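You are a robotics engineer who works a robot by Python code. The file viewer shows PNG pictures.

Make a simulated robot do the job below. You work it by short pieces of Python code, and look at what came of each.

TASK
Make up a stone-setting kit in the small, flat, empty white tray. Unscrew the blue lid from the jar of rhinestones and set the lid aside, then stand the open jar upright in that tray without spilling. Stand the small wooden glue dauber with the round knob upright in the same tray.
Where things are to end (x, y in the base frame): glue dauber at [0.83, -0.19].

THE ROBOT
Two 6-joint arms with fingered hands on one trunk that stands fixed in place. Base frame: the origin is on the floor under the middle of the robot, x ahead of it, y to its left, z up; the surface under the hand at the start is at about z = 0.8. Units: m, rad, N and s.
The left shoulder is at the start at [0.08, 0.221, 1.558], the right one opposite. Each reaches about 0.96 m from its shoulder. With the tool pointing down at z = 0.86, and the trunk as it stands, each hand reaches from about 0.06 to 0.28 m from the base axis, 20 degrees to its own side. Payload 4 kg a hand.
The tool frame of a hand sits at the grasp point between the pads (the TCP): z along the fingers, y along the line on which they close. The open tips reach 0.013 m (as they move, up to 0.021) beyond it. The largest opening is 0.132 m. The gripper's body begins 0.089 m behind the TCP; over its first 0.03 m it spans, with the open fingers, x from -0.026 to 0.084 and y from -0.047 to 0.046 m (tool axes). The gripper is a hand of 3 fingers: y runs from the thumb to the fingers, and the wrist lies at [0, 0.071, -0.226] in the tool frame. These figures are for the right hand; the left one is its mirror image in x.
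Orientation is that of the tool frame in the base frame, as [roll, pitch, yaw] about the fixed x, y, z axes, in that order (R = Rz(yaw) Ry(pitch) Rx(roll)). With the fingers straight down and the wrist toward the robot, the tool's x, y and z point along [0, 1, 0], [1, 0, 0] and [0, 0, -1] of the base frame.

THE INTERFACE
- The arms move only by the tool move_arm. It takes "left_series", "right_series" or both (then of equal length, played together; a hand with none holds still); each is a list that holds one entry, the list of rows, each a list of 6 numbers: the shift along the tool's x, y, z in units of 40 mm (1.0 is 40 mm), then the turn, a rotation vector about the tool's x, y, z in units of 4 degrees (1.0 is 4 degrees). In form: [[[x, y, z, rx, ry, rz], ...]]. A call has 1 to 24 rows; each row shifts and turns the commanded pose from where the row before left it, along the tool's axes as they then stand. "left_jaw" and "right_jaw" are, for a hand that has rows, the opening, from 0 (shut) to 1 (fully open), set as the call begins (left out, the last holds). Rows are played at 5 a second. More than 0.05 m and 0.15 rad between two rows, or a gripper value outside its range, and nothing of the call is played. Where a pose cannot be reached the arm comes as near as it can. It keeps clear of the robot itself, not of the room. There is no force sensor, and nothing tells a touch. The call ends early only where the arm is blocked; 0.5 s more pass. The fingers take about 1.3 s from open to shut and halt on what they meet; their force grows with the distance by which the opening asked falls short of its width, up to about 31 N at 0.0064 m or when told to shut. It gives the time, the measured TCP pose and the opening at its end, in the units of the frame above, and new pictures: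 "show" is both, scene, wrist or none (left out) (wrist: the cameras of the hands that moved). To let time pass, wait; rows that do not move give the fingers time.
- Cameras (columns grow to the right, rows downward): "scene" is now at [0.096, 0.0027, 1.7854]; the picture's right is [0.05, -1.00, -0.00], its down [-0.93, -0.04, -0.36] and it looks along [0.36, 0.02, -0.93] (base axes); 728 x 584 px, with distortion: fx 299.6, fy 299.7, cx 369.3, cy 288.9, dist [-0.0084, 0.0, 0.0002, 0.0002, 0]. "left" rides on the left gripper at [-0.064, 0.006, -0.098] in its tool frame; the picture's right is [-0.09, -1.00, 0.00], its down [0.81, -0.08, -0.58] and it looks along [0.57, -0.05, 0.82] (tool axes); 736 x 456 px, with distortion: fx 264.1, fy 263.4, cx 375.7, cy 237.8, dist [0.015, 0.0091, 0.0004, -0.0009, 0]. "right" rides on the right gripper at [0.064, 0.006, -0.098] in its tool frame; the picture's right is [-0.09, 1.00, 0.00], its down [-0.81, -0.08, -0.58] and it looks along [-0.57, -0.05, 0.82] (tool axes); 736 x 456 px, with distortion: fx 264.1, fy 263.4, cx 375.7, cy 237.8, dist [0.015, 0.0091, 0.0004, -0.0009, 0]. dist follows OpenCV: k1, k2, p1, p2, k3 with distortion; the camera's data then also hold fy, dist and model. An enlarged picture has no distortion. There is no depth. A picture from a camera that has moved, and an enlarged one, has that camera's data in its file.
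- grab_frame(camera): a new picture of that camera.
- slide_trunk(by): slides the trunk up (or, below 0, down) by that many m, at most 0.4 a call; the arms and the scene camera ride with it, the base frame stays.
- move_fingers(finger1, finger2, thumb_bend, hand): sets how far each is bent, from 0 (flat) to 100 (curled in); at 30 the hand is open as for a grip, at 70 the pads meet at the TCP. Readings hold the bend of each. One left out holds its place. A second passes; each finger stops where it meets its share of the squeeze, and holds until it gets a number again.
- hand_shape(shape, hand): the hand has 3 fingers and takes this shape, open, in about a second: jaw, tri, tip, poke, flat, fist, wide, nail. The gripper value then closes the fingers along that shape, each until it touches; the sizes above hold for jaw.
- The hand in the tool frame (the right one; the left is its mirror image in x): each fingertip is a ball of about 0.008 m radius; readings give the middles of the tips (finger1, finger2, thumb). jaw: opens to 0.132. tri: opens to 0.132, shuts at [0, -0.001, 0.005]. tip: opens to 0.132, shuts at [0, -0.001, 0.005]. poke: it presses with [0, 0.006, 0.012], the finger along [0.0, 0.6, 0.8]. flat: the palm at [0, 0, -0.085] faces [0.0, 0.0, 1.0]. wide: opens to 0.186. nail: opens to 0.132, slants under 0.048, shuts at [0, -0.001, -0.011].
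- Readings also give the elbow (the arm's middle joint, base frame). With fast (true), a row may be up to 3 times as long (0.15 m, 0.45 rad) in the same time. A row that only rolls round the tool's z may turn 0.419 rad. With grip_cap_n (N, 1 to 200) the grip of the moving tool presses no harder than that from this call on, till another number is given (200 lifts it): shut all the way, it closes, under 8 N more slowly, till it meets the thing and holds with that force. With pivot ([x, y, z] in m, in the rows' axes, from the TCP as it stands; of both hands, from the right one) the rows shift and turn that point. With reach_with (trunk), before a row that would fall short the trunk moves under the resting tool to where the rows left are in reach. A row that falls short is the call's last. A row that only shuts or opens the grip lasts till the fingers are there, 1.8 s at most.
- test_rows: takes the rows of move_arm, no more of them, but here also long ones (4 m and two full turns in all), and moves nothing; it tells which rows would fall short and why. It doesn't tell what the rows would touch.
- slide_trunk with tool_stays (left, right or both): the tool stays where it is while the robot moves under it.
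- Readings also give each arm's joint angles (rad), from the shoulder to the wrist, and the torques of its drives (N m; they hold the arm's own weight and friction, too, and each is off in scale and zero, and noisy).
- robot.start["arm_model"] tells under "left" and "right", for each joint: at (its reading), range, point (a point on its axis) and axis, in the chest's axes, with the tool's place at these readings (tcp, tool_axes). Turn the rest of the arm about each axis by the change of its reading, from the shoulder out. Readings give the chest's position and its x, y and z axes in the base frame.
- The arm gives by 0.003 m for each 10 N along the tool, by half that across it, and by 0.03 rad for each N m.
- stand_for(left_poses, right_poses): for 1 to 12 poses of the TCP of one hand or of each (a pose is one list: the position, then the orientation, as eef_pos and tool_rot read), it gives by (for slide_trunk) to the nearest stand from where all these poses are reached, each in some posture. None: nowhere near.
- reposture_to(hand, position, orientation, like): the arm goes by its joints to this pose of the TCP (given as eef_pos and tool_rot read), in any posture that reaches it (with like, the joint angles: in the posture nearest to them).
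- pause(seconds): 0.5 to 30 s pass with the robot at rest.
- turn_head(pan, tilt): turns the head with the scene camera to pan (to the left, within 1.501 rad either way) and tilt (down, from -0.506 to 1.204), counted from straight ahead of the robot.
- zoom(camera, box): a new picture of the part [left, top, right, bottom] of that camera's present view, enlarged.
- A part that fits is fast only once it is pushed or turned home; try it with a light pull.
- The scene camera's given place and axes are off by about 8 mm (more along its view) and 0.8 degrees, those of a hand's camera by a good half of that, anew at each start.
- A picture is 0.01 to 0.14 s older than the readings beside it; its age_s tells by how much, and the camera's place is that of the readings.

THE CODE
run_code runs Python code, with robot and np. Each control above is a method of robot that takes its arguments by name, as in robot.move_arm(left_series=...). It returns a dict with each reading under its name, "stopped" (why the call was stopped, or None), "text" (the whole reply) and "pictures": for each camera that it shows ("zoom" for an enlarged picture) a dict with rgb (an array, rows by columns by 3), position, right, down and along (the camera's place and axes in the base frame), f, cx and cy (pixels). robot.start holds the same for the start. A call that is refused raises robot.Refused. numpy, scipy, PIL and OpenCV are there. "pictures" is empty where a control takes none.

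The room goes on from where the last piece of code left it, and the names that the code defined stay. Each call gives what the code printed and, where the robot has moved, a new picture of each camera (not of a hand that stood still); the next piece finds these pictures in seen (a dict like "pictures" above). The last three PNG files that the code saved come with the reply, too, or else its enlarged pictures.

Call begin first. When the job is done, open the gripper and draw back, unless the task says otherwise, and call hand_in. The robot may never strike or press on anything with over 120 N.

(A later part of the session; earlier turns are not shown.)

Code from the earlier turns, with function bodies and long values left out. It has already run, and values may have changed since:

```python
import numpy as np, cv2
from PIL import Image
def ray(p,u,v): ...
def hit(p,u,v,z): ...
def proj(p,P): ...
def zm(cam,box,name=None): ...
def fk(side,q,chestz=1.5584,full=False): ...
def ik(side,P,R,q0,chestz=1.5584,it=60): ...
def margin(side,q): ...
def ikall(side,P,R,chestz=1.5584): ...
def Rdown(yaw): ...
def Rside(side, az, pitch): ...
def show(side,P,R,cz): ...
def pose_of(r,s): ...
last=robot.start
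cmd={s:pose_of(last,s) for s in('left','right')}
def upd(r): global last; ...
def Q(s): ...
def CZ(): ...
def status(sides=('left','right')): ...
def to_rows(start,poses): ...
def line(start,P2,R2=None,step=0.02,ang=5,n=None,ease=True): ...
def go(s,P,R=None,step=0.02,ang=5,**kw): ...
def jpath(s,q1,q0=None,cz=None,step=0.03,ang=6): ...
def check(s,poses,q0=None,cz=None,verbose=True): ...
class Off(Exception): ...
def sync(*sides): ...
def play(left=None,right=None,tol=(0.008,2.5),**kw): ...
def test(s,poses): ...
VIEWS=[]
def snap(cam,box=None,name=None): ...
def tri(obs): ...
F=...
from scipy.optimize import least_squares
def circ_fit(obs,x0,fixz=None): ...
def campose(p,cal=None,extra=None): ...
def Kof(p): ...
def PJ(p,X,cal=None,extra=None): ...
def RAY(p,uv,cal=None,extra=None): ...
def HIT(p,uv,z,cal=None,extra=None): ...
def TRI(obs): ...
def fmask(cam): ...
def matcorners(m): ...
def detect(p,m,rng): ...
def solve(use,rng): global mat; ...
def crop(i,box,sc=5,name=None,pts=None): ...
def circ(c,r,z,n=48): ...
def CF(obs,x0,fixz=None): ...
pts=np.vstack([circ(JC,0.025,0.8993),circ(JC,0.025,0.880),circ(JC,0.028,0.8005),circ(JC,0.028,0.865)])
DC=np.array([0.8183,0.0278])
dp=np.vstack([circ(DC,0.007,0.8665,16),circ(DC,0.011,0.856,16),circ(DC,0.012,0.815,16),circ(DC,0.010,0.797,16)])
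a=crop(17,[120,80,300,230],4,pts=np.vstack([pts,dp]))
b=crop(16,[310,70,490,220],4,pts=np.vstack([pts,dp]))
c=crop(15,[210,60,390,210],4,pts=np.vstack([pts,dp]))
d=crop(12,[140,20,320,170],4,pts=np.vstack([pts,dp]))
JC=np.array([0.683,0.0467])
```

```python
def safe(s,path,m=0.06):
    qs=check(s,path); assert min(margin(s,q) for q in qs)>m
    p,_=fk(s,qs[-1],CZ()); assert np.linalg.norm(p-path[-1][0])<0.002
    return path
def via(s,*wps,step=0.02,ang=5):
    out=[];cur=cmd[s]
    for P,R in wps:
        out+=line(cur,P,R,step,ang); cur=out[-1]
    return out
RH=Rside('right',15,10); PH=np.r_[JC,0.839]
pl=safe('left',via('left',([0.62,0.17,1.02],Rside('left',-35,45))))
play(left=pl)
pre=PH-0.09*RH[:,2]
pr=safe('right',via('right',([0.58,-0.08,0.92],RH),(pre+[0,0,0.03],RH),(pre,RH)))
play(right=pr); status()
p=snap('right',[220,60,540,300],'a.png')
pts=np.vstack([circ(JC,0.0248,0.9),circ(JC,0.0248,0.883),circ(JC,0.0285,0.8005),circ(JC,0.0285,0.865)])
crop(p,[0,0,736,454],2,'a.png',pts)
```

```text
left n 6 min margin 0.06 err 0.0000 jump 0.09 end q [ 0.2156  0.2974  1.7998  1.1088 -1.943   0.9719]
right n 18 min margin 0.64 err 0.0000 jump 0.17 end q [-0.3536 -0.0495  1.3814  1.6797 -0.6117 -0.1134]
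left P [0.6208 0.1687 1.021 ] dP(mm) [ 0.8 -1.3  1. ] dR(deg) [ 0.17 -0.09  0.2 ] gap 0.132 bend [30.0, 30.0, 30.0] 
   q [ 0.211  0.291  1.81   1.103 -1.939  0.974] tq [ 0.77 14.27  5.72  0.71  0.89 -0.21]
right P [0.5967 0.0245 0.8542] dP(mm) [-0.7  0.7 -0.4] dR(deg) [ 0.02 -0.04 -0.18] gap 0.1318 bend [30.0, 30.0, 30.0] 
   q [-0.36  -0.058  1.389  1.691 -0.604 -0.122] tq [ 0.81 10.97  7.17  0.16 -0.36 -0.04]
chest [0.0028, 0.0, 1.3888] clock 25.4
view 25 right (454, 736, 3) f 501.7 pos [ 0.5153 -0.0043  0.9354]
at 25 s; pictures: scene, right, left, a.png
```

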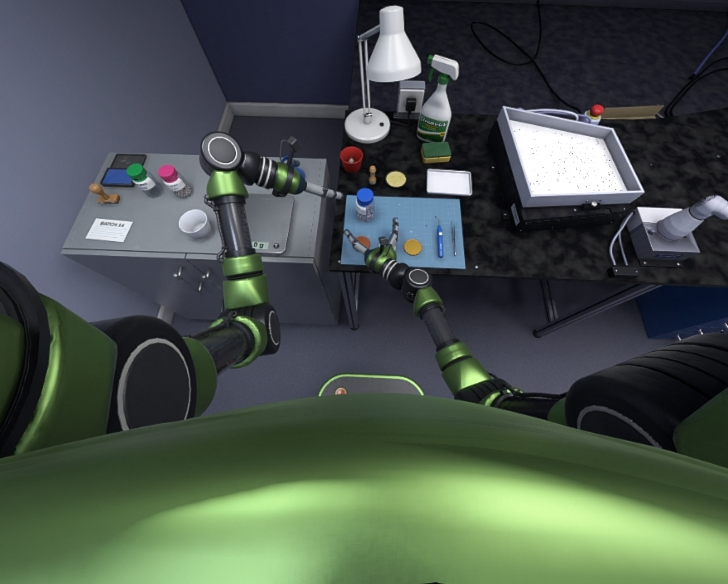

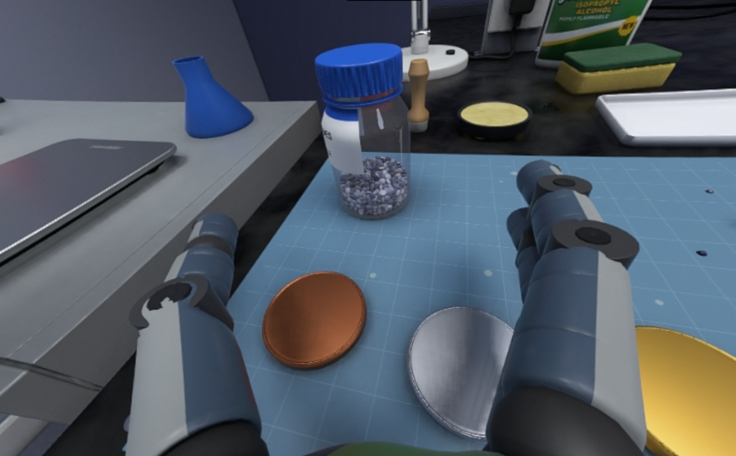

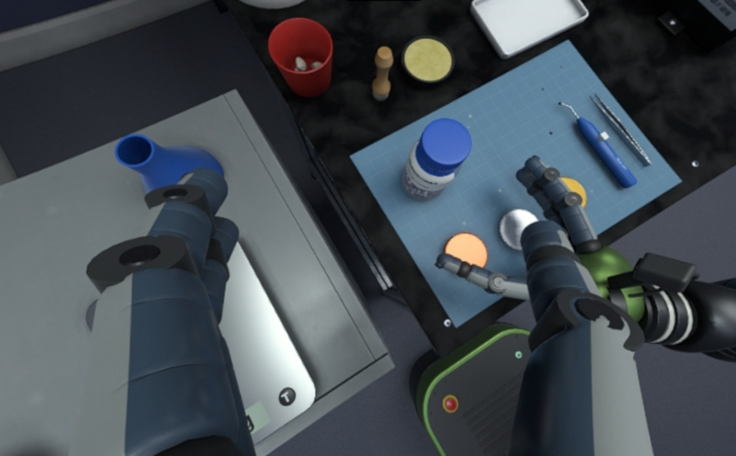

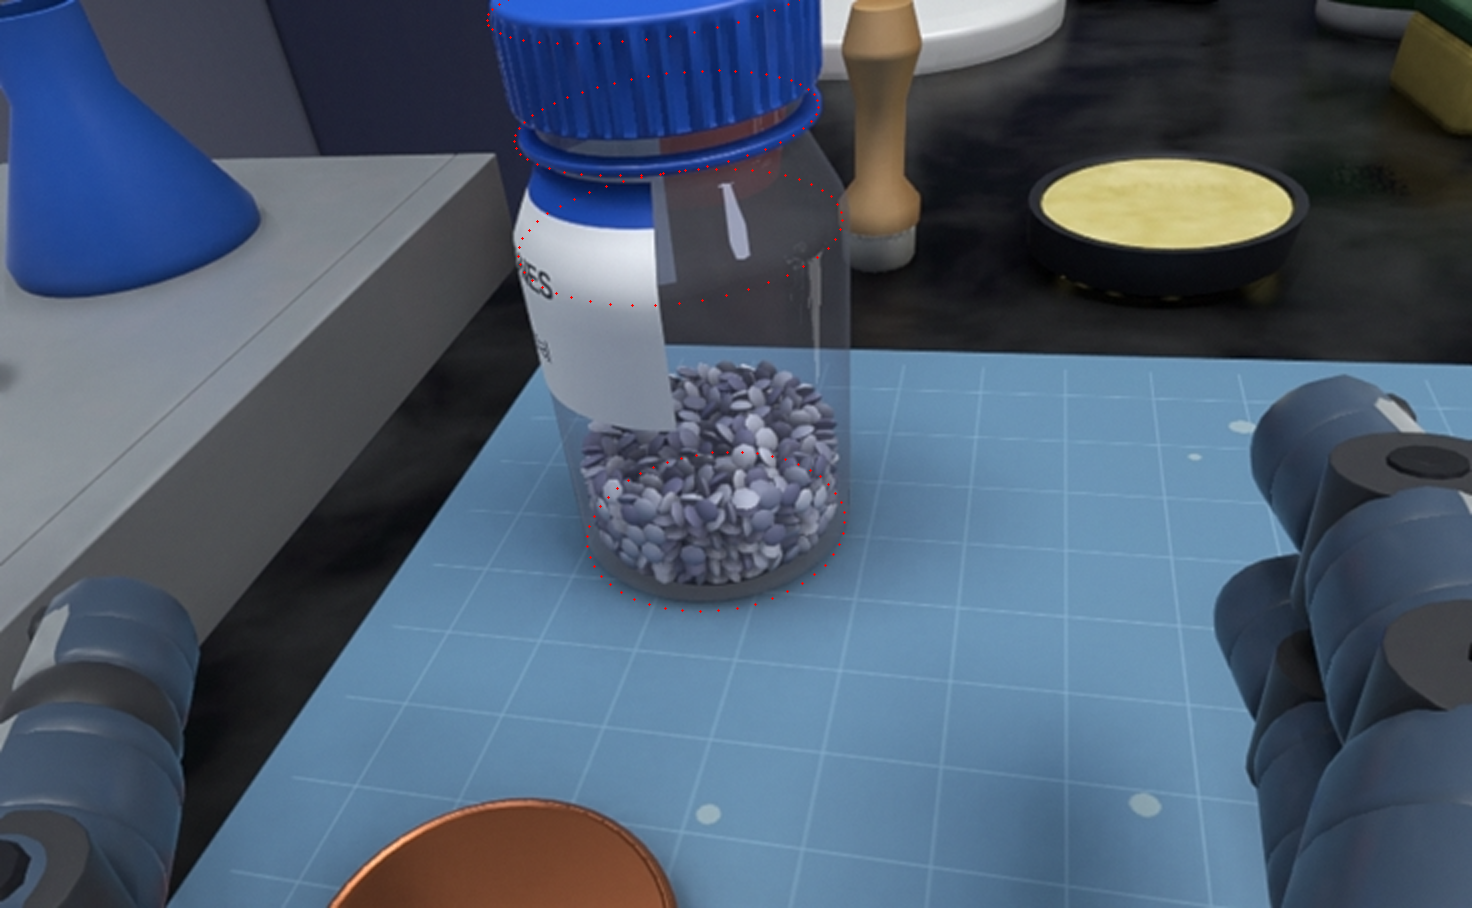

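```python
def jaw(s,v,n=1,**kw): return play(**{s:[cmd[s]]*n,s+'_jaw':v},**kw)
for v in (0.44,):
    r=jaw('right',v); print(v,r['right_finger_gap'],r['right_bend'],r['right_fingertips'])
snap('left',[420,120,680,330],'a.png'); snap('scene',[330,190,450,310],'b.png')
for v in (0.37,0.17,0.65):
    r=jaw('right',v); print(v,r['right_finger_gap'],r['right_bend'],r['right_fingertips'])
```

```text
0.44 0.0572 [53.0, 53.0, 52.0] [[0.0117, 0.0371, 0.0045], [-0.0119, 0.0374, 0.0044], [-0.0005, -0.0376, 0.0041]]
view 26 left (454, 736, 3) f 571.7 pos [0.6052 0.1861 1.1342]
view 27 scene (581, 728, 3) f 1449.1 pos [0.0931 0.0034 1.6166]
0.37 0.0471 [55.0, 55.0, 56.0] [[0.0122, 0.0322, 0.0067], [-0.0122, 0.032, 0.0061], [-0.0007, -0.0334, 0.004]]
0.17 0.0225 [64.0, 64.0, 63.0] [[0.013, 0.019, 0.0055], [-0.0119, 0.0198, 0.005], [-0.0002, -0.0193, 0.0039]]
0.65 0.085 [44.0, 44.0, 44.0] [[0.0122, 0.0503, 0.0047], [-0.0118, 0.0497, 0.0044], [0.0008, -0.0506, 0.0034]]
at 31 s; pictures: scene, right, a.png, b.png
```

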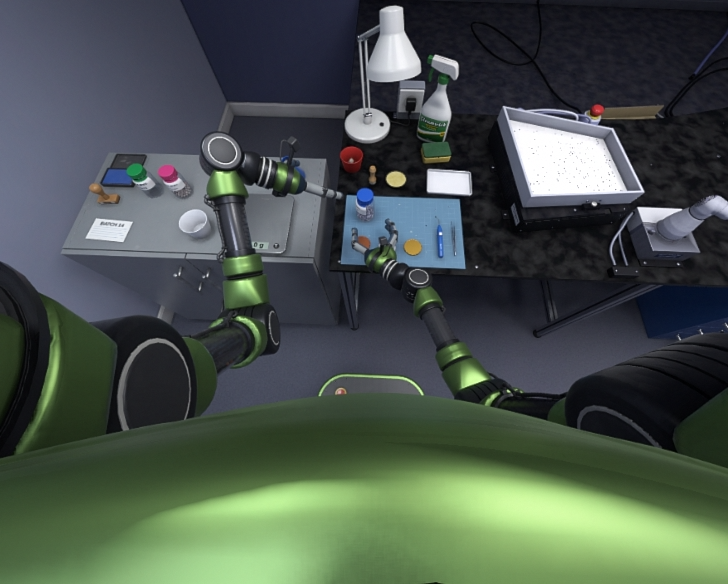

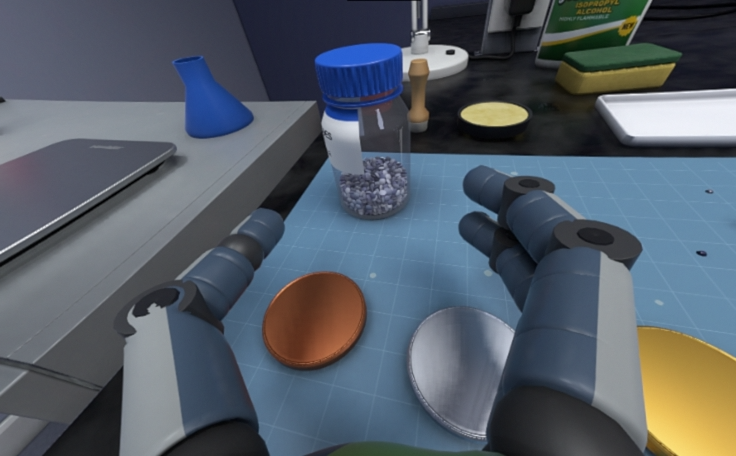

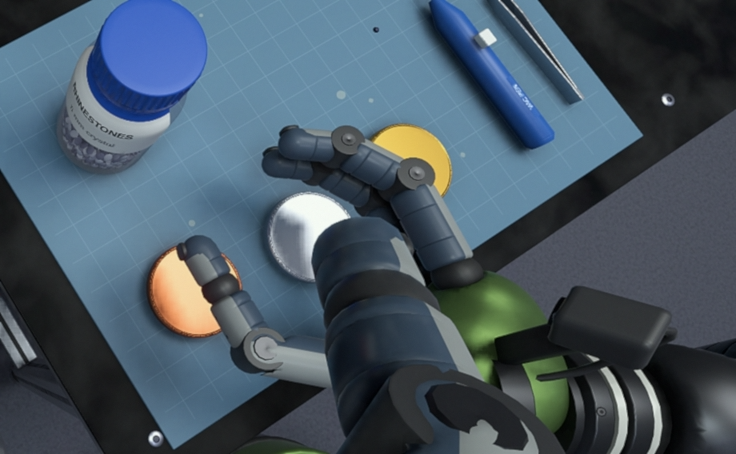

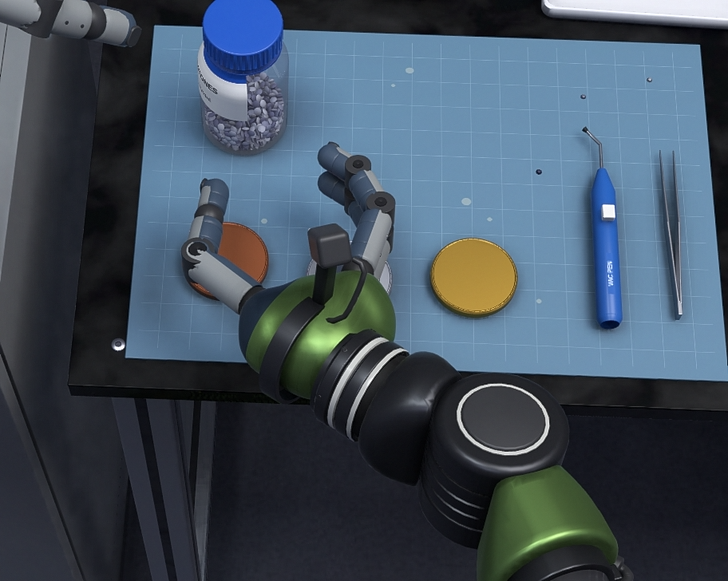

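```python
PH=np.r_[JC,0.839]-0.0015*RH[:,2]
jaw('right',0.75)
play(right=safe('right',via('right',(PH,RH),step=0.012))); status(['right'])
r=jaw('right',0.54); print(r['right_finger_gap'],r['right_fingertips'])
snap('left',[380,100,560,260],'a.png'); snap('scene',[335,175,405,245],'b.png')
```

```text
right n 9 min margin 0.95 err 0.0000 jump 0.06 end q [-0.335   0.2281  0.9896  1.824  -0.6499 -0.2986]
right P [0.6819 0.0471 0.8385] dP(mm) [ 0.3  0.8 -0.8] dR(deg) [ 0.08 -0.14 -0.3 ] gap 0.0991 bend [40.0, 40.0, 40.0] 
   q [-0.339  0.218  1.005  1.827 -0.644 -0.298] tq [ 0.61 16.7   6.44  0.34 -0.6   0.  ]
chest [0.0032, 0.0002, 1.3888] clock 33.6
0.0698 [[0.0122, 0.0442, 0.0053], [-0.0116, 0.0429, 0.0051], [-0.0001, -0.044, 0.0038]]
view 28 left (454, 736, 3) f 750.6 pos [0.6052 0.1862 1.1342]
view 29 scene (581, 728, 3) f 2482.1 pos [0.0937 0.0036 1.6165]
at 35 s; pictures: scene, right, a.png, b.png
```

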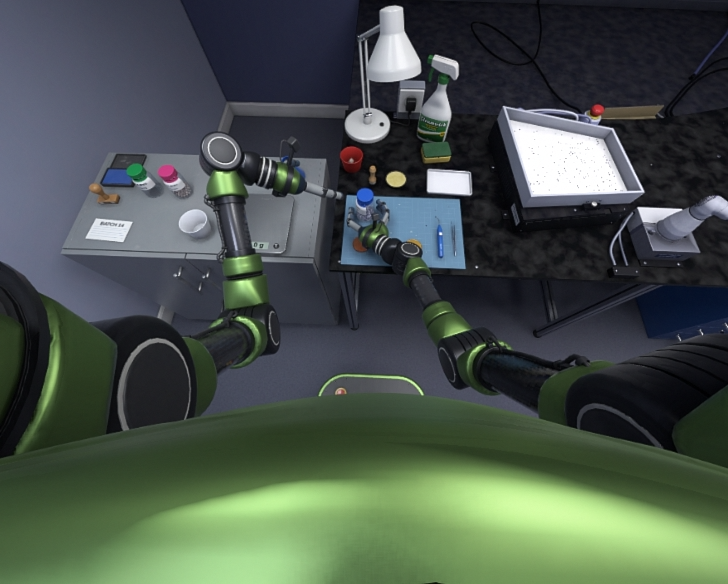

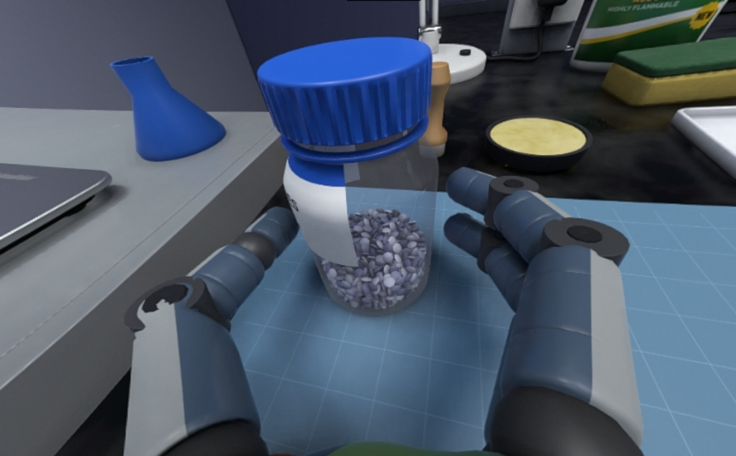

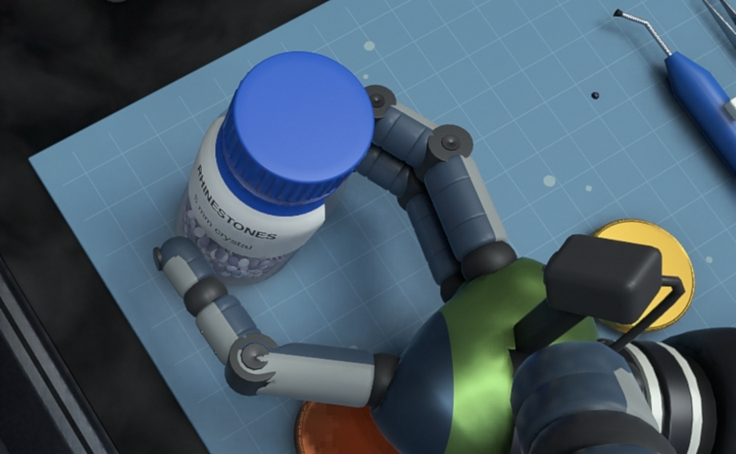

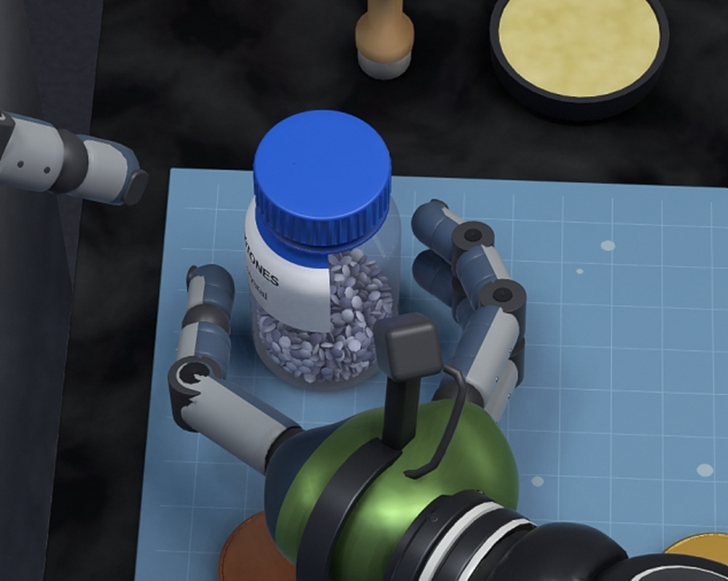

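```python
def tips(s):
    P,R=pose_of(last,s); return P+np.array(last[s+'_fingertips'])@R.T
def jarpts(c,z0=0.8005,lid=True):
    a=[circ(c,0.0285,z0+0.002),circ(c,0.029,z0+0.062),circ(c,0.025,z0+0.0825)]
    if lid: a+=[circ(c,0.0248,z0+0.0995),circ(c,0.0248,z0+0.0865)]
    return np.vstack(a)
p=snap('right'); crop(p,[220,20,540,330],3,'a.png',np.vstack([jarpts(JC),tips('right')]))
print(tips('right'))
r=jaw('right',0.0,grip_cap_n=5); r=jaw('right',0.0,n=3); print(r['right_finger_gap'],r['right_fingertips']); status(['right'])
p=snap('right'); crop(p,[220,20,540,330],3,'b.png',np.vstack([jarpts(JC),tips('right')]))
```

```text
view 30 right (456, 736, 3) f 264.1 pos [0.6005 0.0178 0.9196]
[[0.7002 0.0063 0.8493]
 [0.6957 0.0065 0.8259]
 [0.6739 0.0906 0.8376]]
0.0516 [[0.0127, 0.0321, 0.0051], [-0.011, 0.0341, 0.0053], [0.0006, -0.0347, 0.0045]]
right P [0.6817 0.0472 0.8383] dP(mm) [ 0.1  0.9 -1. ] dR(deg) [ 0.13  0.05 -0.02] gap 0.0516 bend [55.0, 54.0, 54.0] 
   q [-0.34   0.218  1.005  1.827 -0.644 -0.297] tq [ 0.99 16.36  6.85  0.31 -0.43  0.  ]
chest [0.0031, 0.001, 1.3884] clock 37.1
view 31 right (456, 736, 3) f 264.1 pos [0.6004 0.0179 0.9196]
at 37 s; pictures: scene, right, a.png, b.png
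```

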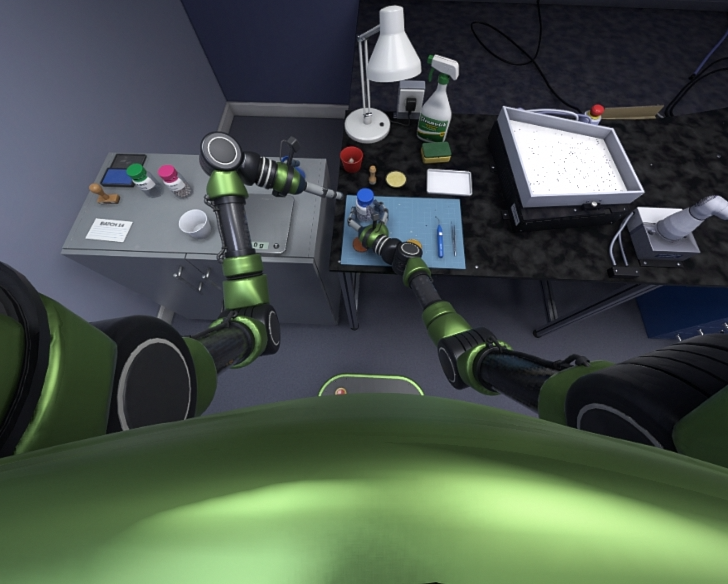

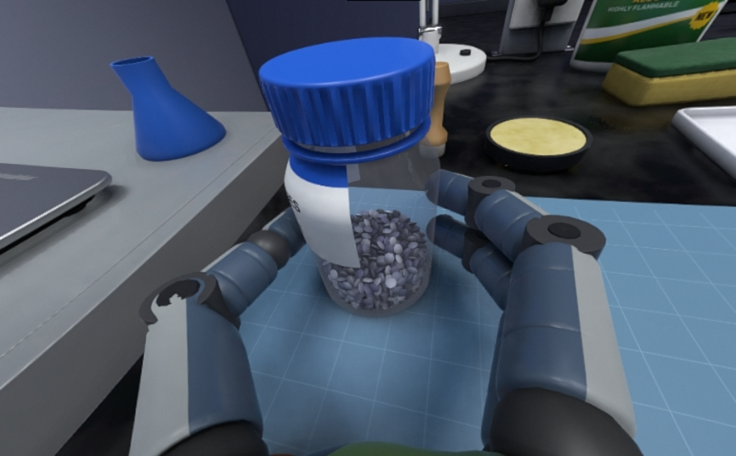

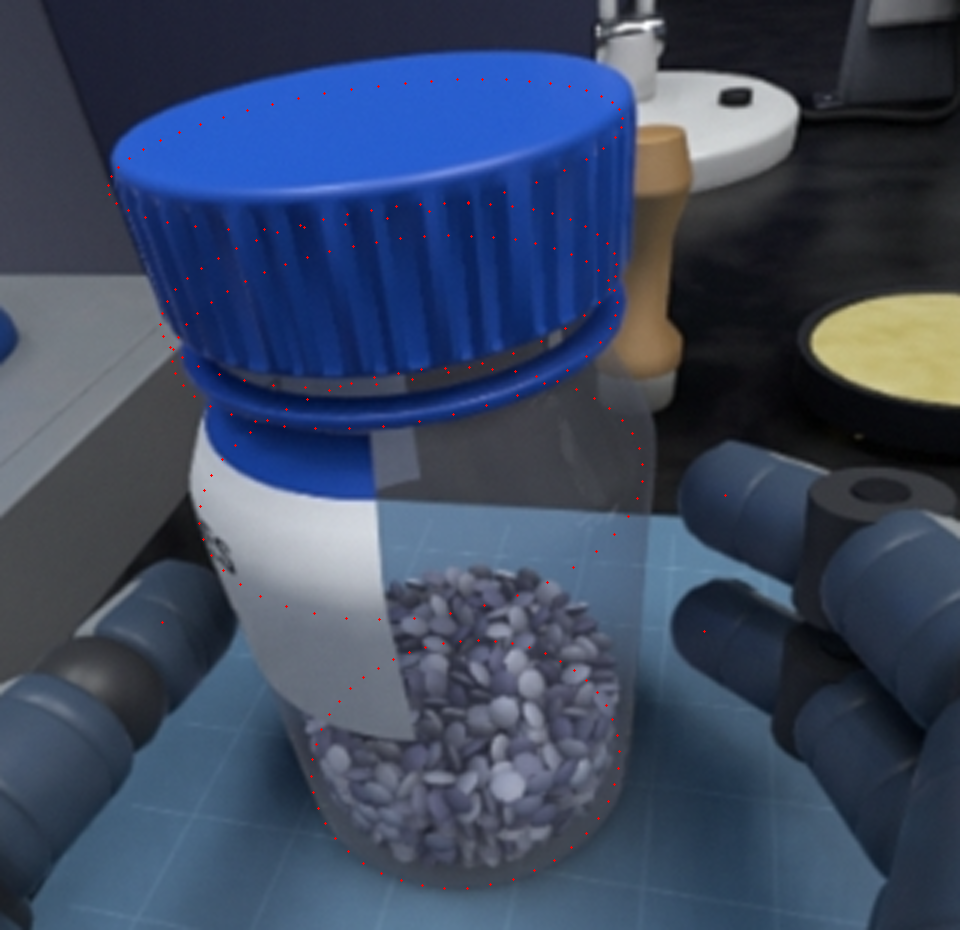

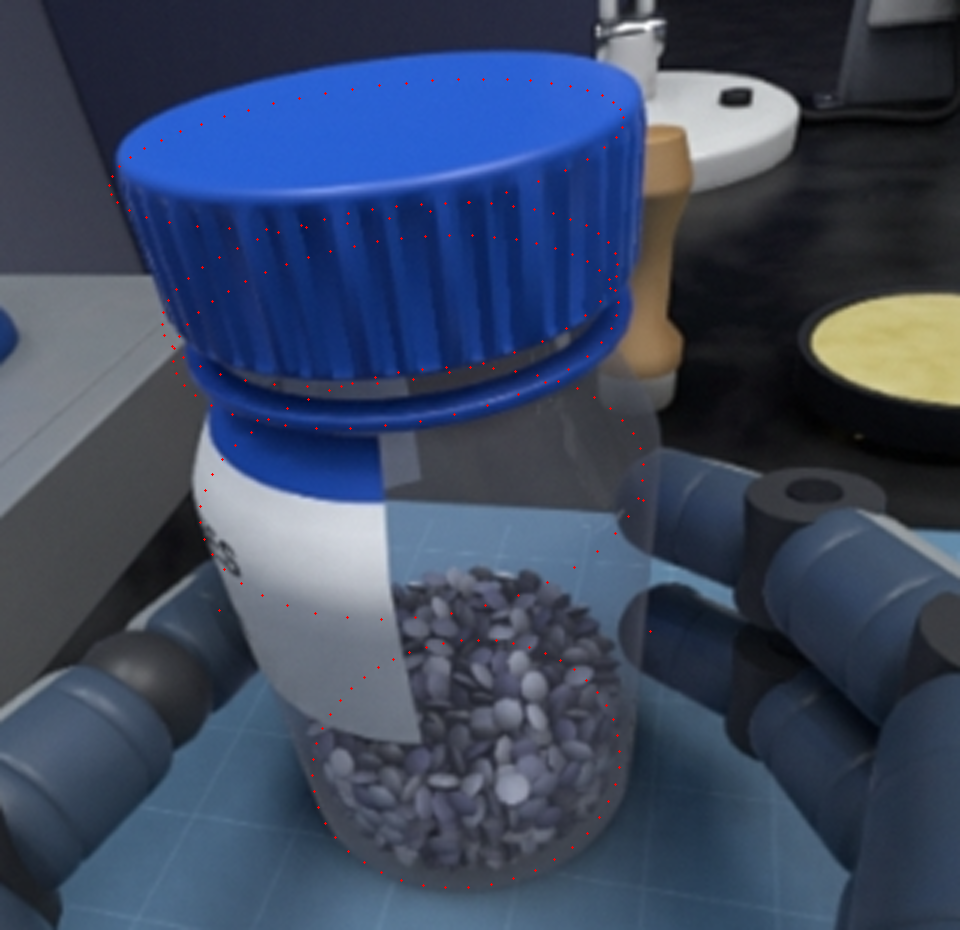

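```python
def sil_fit(obs,x0):
    # vertical cylinder from silhouette points
    def f(x):
        out=[]
        for p,pts in obs:
            o,d=RAY(VIEWS[p] if isinstance(p,int) else p,pts); d2=d[:,:2]/np.linalg.norm(d[:,:2],axis=1)[:,None]; v=x[:2]-o[:2]
            out+=list(np.abs(d2[:,0]*v[1]-d2[:,1]*v[0])-x[2])
        return np.array(out)
    s=least_squares(f,x0); return s.x,s.fun
c3=lambda u,v:(u/3+220-.5,v/3+20-.5)
print('body',sil_fit([(30,[c3(205,530),c3(250,650),c3(300,760),c3(654,470),c3(645,600),c3(634,720)]),(28,[(190,170),(179,215),(293,268),(322,228)]),(29,[(246,232),(253,340),(402,250),(400,300)])],[*JC,0.029]))
print('lid',CF([(30,[c3(112,165),c3(300,72),c3(500,52),c3(630,90),c3(300,195),c3(500,160)]),(28,[(303,52),(374,118),(298,181),(234,115),(355,72),(250,72)]),(29,[(322,111),(391,170),(322,224),(254,165)])],[*JC,0.9,0.025]))
print(tips('right'),pose_of(last,'right'))
snap('left',[380,100,560,260],'a.png'); snap('scene',[335,175,405,245],'b.png')
```

```text
body (array([0.6798, 0.0449, 0.029 ]), array([-0.0013, -0.0008, -0.0014, -0.0004, -0.0001, -0.0003,  0.002 , -0.0007,  0.0028,  0.0003,  0.0004,  0.0005, -0.0004, -0.0007]))
lid (array([0.6796, 0.0458, 0.903 , 0.0243]), np.float64(0.0017239085215582373))
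[[0.697  0.018  0.8498]
 [0.6937 0.0151 0.8265]
 [0.6771 0.0819 0.8382]] (array([0.6817, 0.0472, 0.8383]), array([[ 0.1686,  0.2584,  0.9512],
       [ 0.0427, -0.966 ,  0.2549],
       [ 0.9848, -0.0024, -0.1739]]))
view 32 left (454, 736, 3) f 750.6 pos [0.6052 0.1863 1.1342]
view 33 scene (581, 728, 3) f 2482.1 pos [0.0937 0.0037 1.6165]
at 37 s; pictures: a.png, b.png
```

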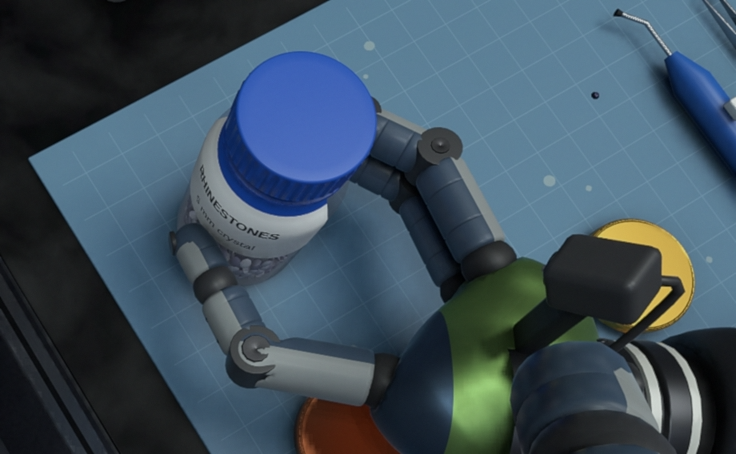

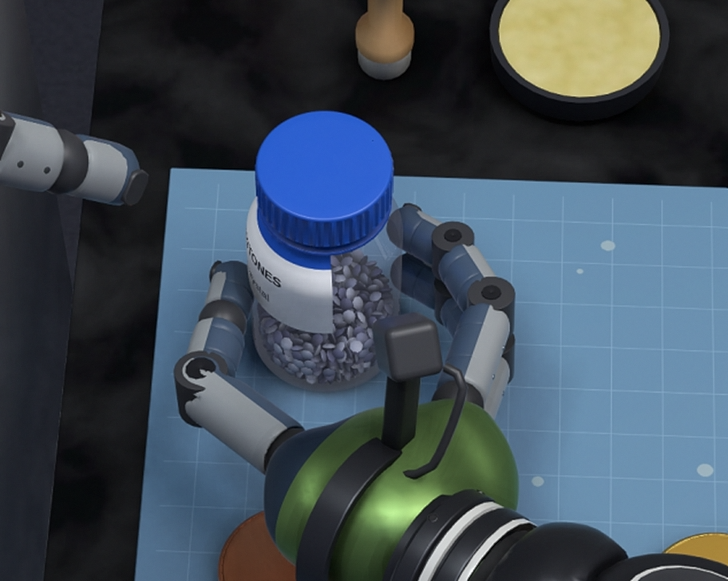

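```python
jaw('right',0.52)
h=np.array([np.cos(np.radians(15)),np.sin(np.radians(15)),0])
PH=PH-0.0035*h+np.array([0.0002,-0.0008,0])
play(right=line(cmd['right'],PH,n=2))
r=jaw('right',0.0,grip_cap_n=5); r=jaw('right',0.0,n=2); print(r['right_finger_gap'],r['right_fingertips'])
r=jaw('right',0.0,grip_cap_n=200); r=jaw('right',0.0,n=3); print(r['right_finger_gap'],r['right_fingertips']); status(['right'])
p=snap('right'); crop(p,[220,20,540,330],3,'b.png',np.vstack([jarpts([0.681,0.0455]),tips('right')]))
snap('left',[380,100,560,260],'a.png')
```

```text
0.0531 [[0.0116, 0.0339, 0.0048], [-0.0126, 0.0353, 0.0058], [0.0002, -0.0361, 0.0033]]
0.0513 [[0.0119, 0.0334, 0.0044], [-0.0122, 0.0342, 0.0048], [-0.0002, -0.0336, 0.0027]]
right P [0.6786 0.0453 0.8401] dP(mm) [0.2 0.7 0.8] dR(deg) [ 0.13  0.05 -0.02] gap 0.0513 bend [55.0, 54.0, 53.0] 
   q [-0.339  0.206  1.021  1.82  -0.644 -0.29 ] tq [ 1.48 15.48  6.45  0.28 -0.39  0.02]
chest [0.0032, 0.0011, 1.3884] clock 42.2
view 34 right (456, 736, 3) f 264.1 pos [0.5978 0.0173 0.919 ]
view 35 left (454, 736, 3) f 750.6 pos [0.6052 0.1863 1.1341]
at 42 s; pictures: scene, b.png, a.png
```

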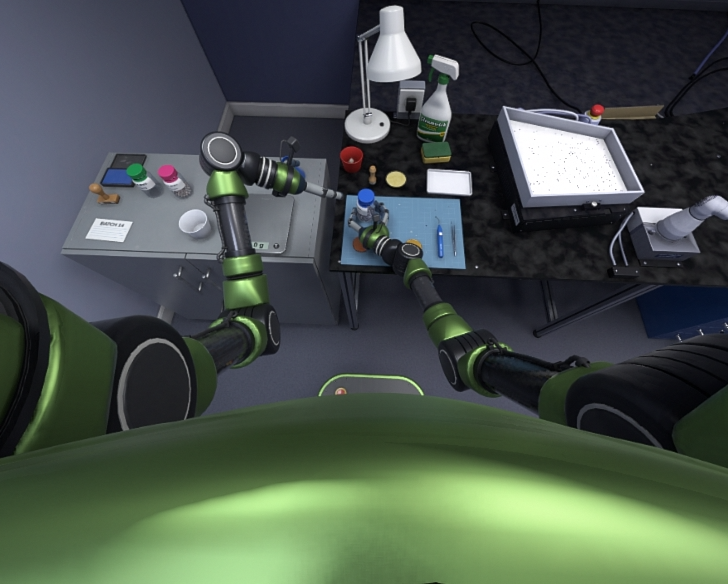

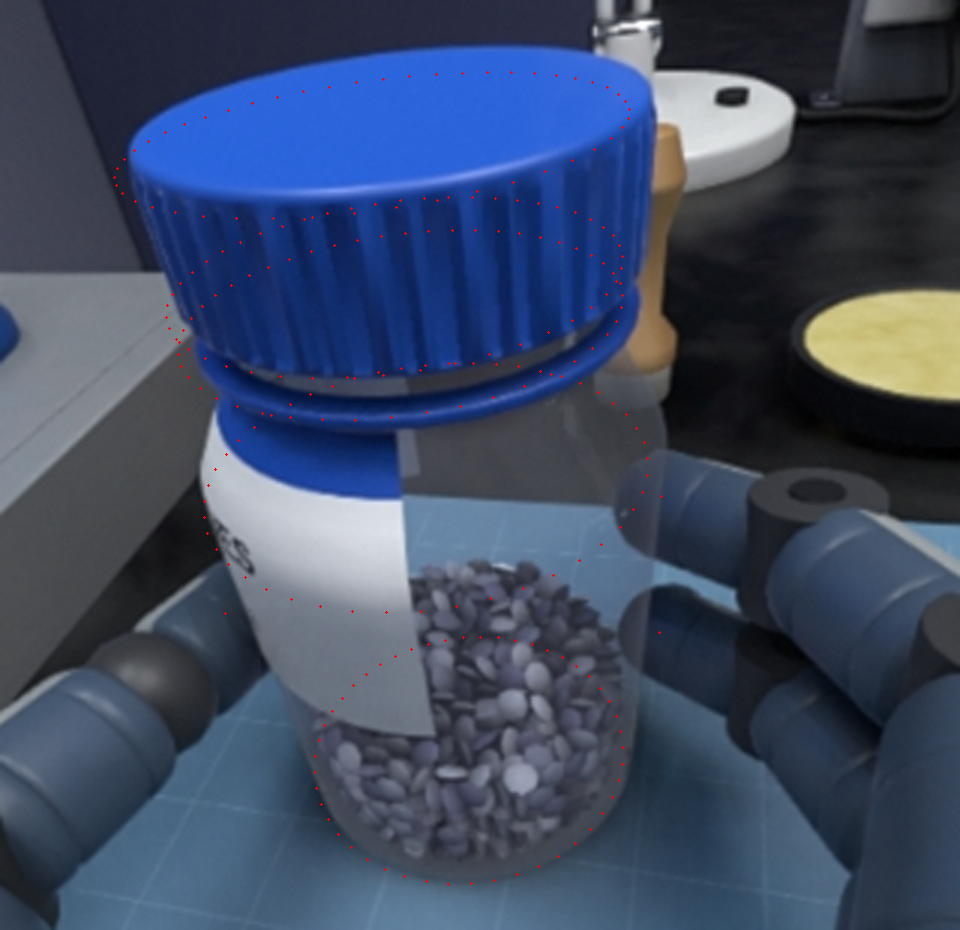

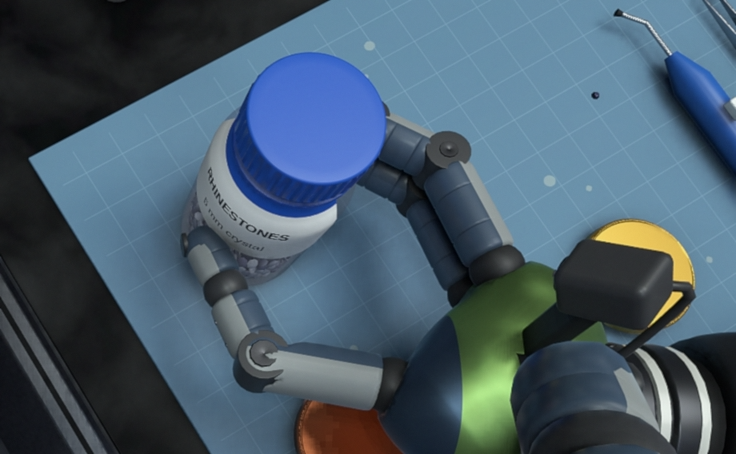

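```python
LC=CF([(35,[(313,53),(386,120),(310,183),(246,116),(366,73),(262,73)])],[*JC,0.9,0.025],0.9015)[0][:2]; print(LC)
pl=safe('left',via('left',([0.66,0.10,0.99],Rside('left',-10,70)),([*LC,0.95],Rdown(85))))
play(left=pl,left_jaw=0.58); status()
p=snap('left'); crop(p,[200,20,560,330],3,'a.png',np.vstack([circ(LC,0.0245,0.9015),tips('left')]))
```

```text
[0.6776 0.0426]
left n 15 min margin 0.08 err 0.0000 jump 0.12 end q [-0.1764  0.7085  1.1103  0.7022 -1.7037  1.7986]
left P [0.6795 0.0441 0.9515] dP(mm) [1.9 1.5 1.5] dR(deg) [0.16 0.1  0.27] gap 0.0764 bend [47.0, 47.0, 47.0] 
   q [-0.178  0.703  1.126  0.698 -1.707  1.808] tq [ 0.81 21.03  6.73  0.56  0.61 -0.08]
right P [0.6784 0.0448 0.8401] dP(mm) [0.  0.2 0.8] dR(deg) [ 0.05 -0.03 -0.19] gap 0.0513 bend [55.0, 54.0, 54.0] 
   q [-0.339  0.204  1.025  1.819 -0.642 -0.286] tq [ 1.58 15.99  6.44  0.29 -0.63 -0.07]
chest [0.004, -0.0, 1.3889] clock 45.8
view 36 left (456, 736, 3) f 264.1 pos [0.7438 0.0418 1.0465]
at 46 s; pictures: scene, left, a.png
```

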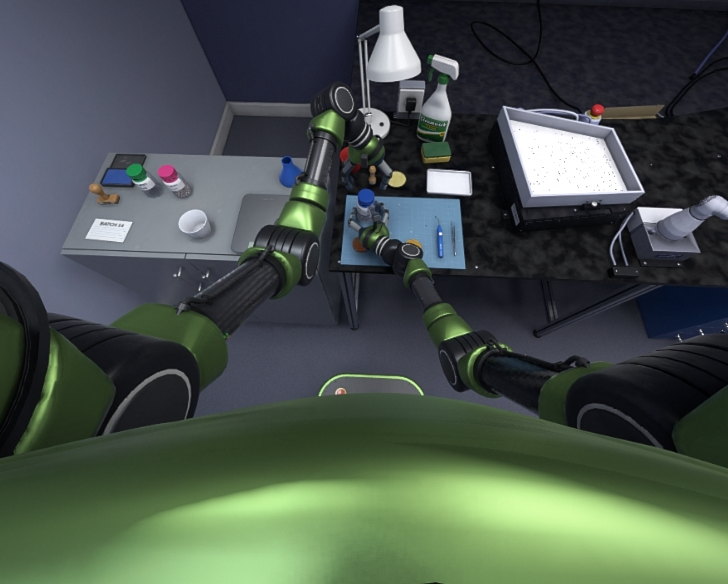

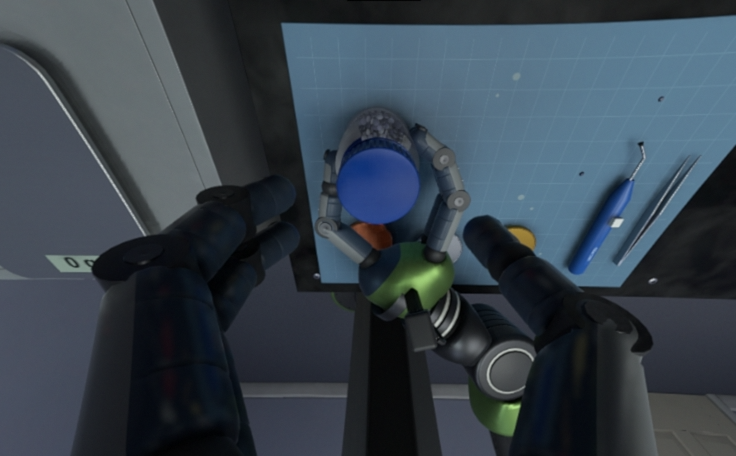

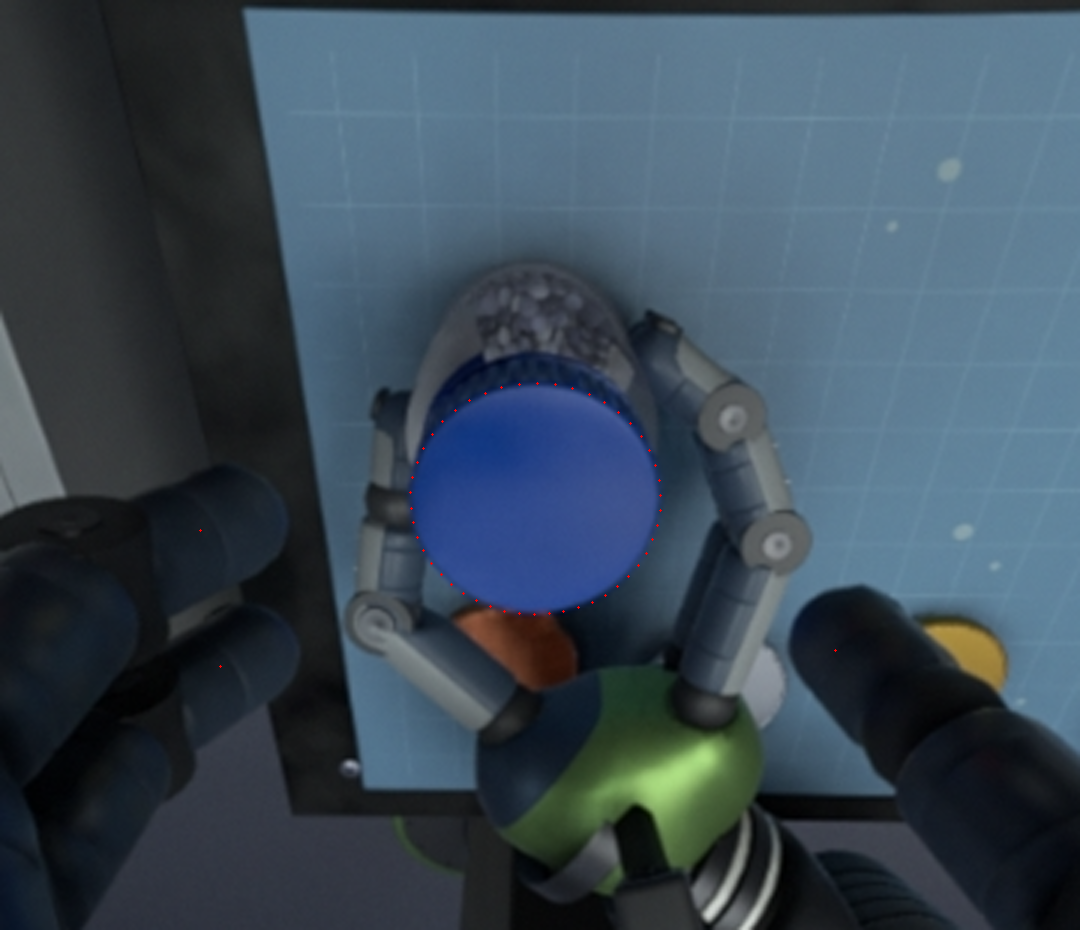

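```python
print(last['left_fingertips'])
off=np.array([-0.001,0.0,-0.0005])
pl=safe('left',via('left',(np.r_[LC,0.925]+off,Rdown(55))))
play(left=pl); status(['left']); print(last['left_fingertips'],tips('left'))
p=snap('left'); crop(p,[200,80,560,330],3,'a.png',np.vstack([circ(LC,0.0245,0.9015),tips('left')]))
p=snap('right'); crop(p,[150,0,600,200],3,'b.png',np.vstack([circ(LC,0.0245,0.9015),tips('left')]))
```

```text
[[-0.0114, 0.0458, 0.0049], [0.0122, 0.0464, 0.0055], [-0.0004, -0.0468, 0.0042]]
left n 8 min margin 0.12 err 0.0000 jump 0.08 end q [-0.1864  0.8427  0.7872  0.6636 -1.8854  1.2752]
left P [0.6781 0.0418 0.9243] dP(mm) [ 1.5 -0.8 -0.2] dR(deg) [0.14 0.25 0.3 ] gap 0.0764 bend [47.0, 47.0, 47.0] 
   q [-0.188  0.833  0.813  0.667 -1.894  1.292] tq [ 0.89 21.89  6.08  0.56  0.21  0.1 ]
chest [0.0042, -0.0001, 1.3889] clock 48.6
[[-0.0114, 0.0458, 0.0049], [0.0122, 0.0464, 0.0055], [-0.0004, -0.0468, 0.0042]] [[0.7135 0.073  0.9193]
 [0.6945 0.0869 0.9188]
 [0.6518 0.0031 0.9201]]
view 37 left (456, 736, 3) f 264.1 pos [0.7339 0.0098 1.0216]
view 38 right (456, 736, 3) f 264.1 pos [0.5978 0.0168 0.9189]
at 49 s; pictures: scene, left, a.png, b.png
```

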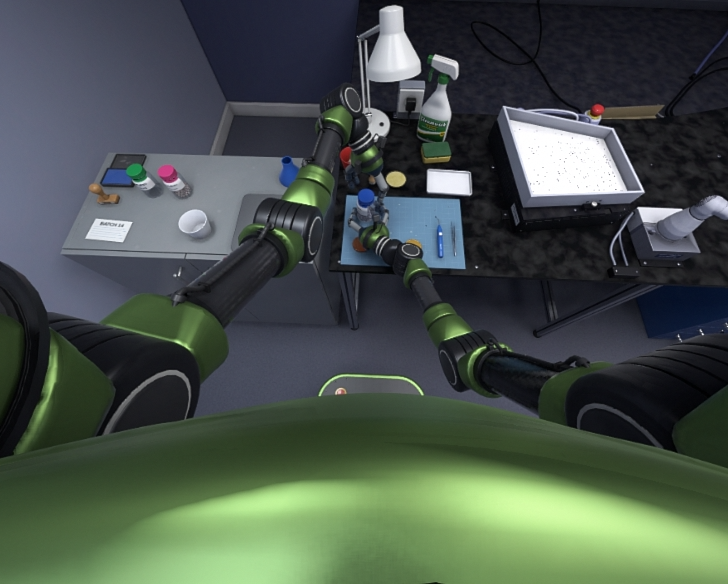

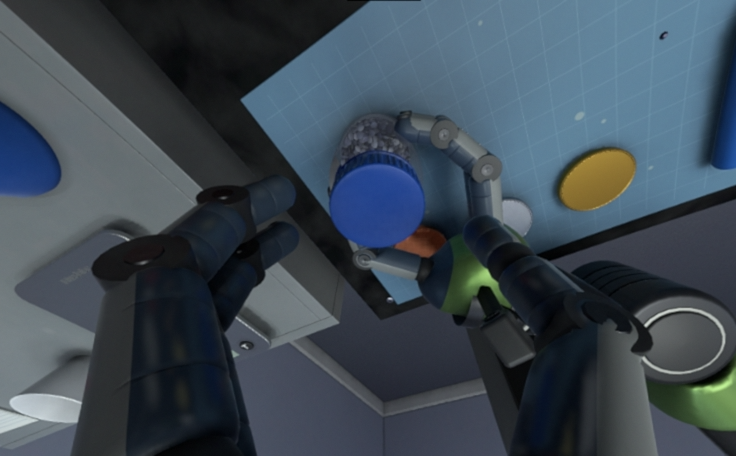

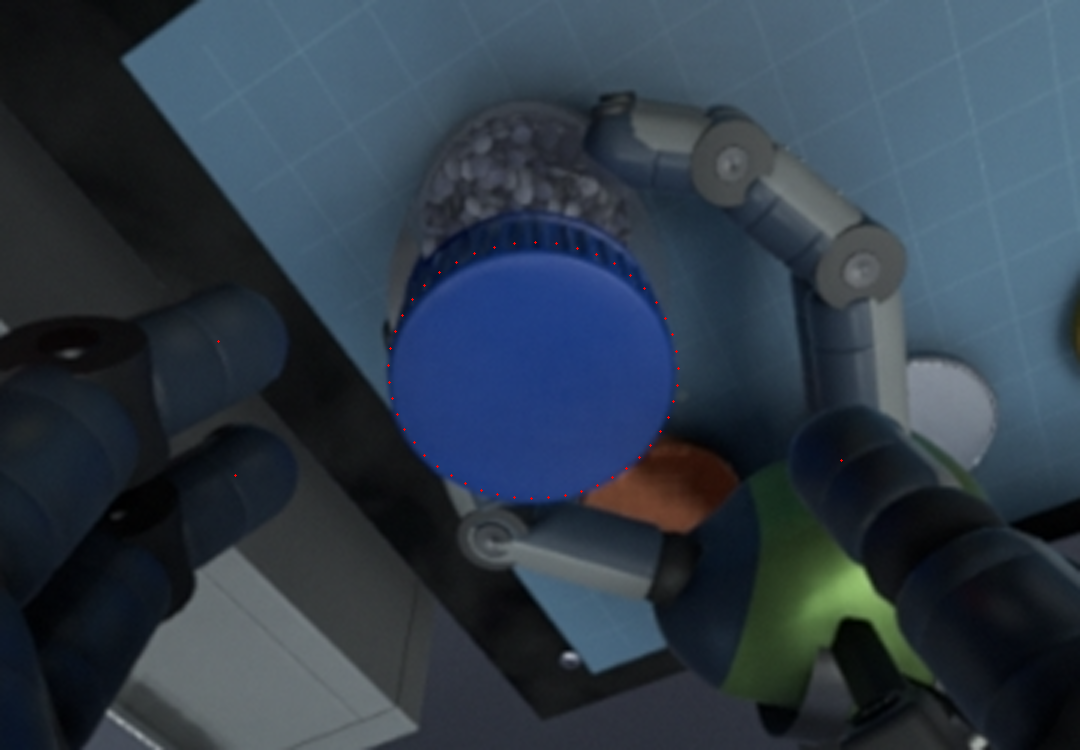

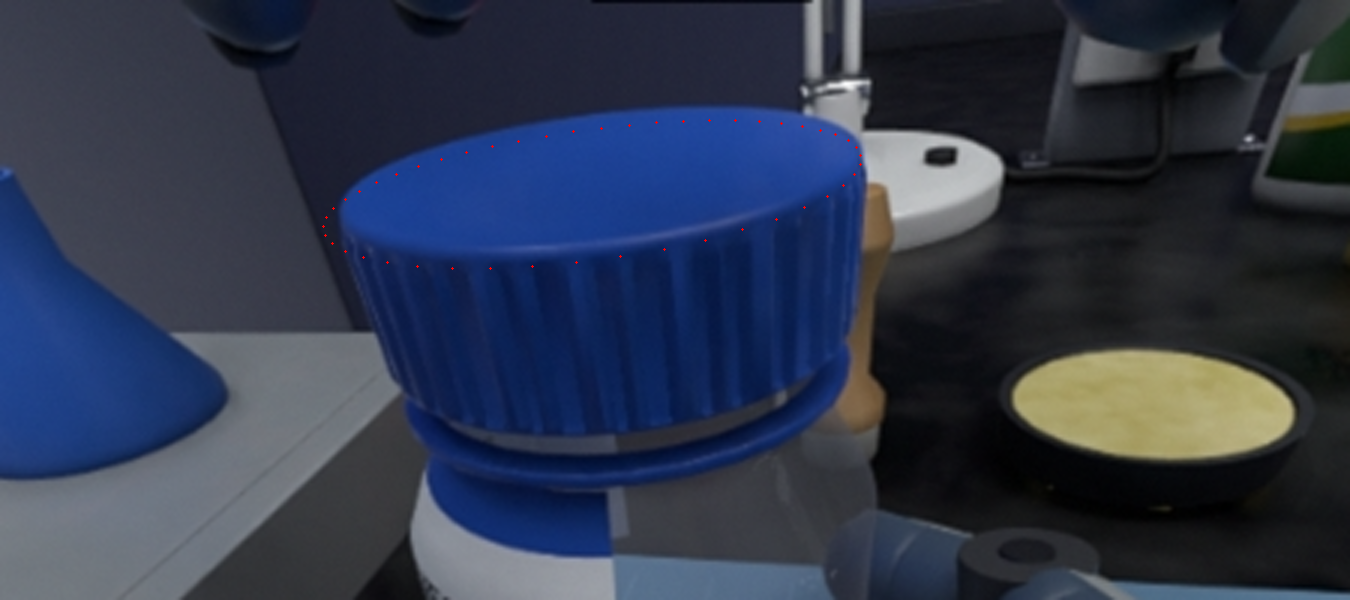

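```python
LC=np.array([0.6772,0.0425]); off=np.array([-0.0012,0.0003,-0.0003])
def lidpose(yaw,z):
    R=Rdown(yaw); return np.r_[LC,z]+off-0.001*R[:,1],R
play(left=safe('left',via('left',lidpose(55,0.899),step=0.008))); status(['left'])
jaw('left',0.45)
r=jaw('left',0.0,grip_cap_n=5); r=jaw('left',0.0,n=2); print(r['left_finger_gap'],r['left_fingertips'])
snap('right',[200,0,520,200],'a.png')
r=jaw('left',0.0,grip_cap_n=200); r=jaw('left',0.0,n=2); print(r['left_finger_gap'],r['left_fingertips']); status(); print(tips('left'))
snap('right',[200,0,520,200],'b.png')
```

```text
left n 5 min margin 0.13 err 0.0000 jump 0.04 end q [-0.1877  0.8496  0.6987  0.6495 -1.8201  1.2245]
left P [0.6757 0.0427 0.8997] dP(mm) [0.3 0.7 1. ] dR(deg) [0.14 0.25 0.3 ] gap 0.0764 bend [47.0, 47.0, 47.0] 
   q [-0.188  0.836  0.731  0.653 -1.831  1.243] tq [ 0.43 22.55  6.54  0.37  0.31  0.01]
chest [0.0042, -0.0001, 1.3889] clock 50.2
0.0412 [[-0.0113, 0.0299, 0.0053], [0.0122, 0.0293, 0.0043], [0.0001, -0.0295, 0.0038]]
view 39 right (454, 736, 3) f 609.5 pos [0.5968 0.0175 0.9198]
0.0409 [[-0.0121, 0.0286, 0.0046], [0.0122, 0.0293, 0.0043], [0.0004, -0.0261, 0.0038]]
left P [0.6766 0.0416 0.8987] dP(mm) [ 1.2 -0.4  0. ] dR(deg) [0.24 0.18 0.3 ] gap 0.0409 bend [57.0, 57.0, 58.0] 
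   q [-0.19   0.836  0.73   0.649 -1.829  1.241] tq [ 0.53 23.3   6.22  0.75  0.11  0.14]
right P [0.6785 0.0447 0.8393] dP(mm) [0.1 0.1 0. ] dR(deg) [ 0.12 -0.01 -0.02] gap 0.0513 bend [55.0, 55.0, 53.0] 
   q [-0.339  0.202  1.03   1.813 -0.642 -0.283] tq [ 0.44 16.24  6.62  0.35 -0.53  0.06]
chest [0.0044, -0.0002, 1.3889] clock 54.6
[[0.7028 0.0582 0.8941]
 [0.6832 0.0727 0.8945]
 [0.6614 0.0204 0.8949]]
view 40 right (454, 736, 3) f 609.5 pos [0.5967 0.0177 0.9198]
at 55 s; pictures: scene, left, a.png, b.png
```

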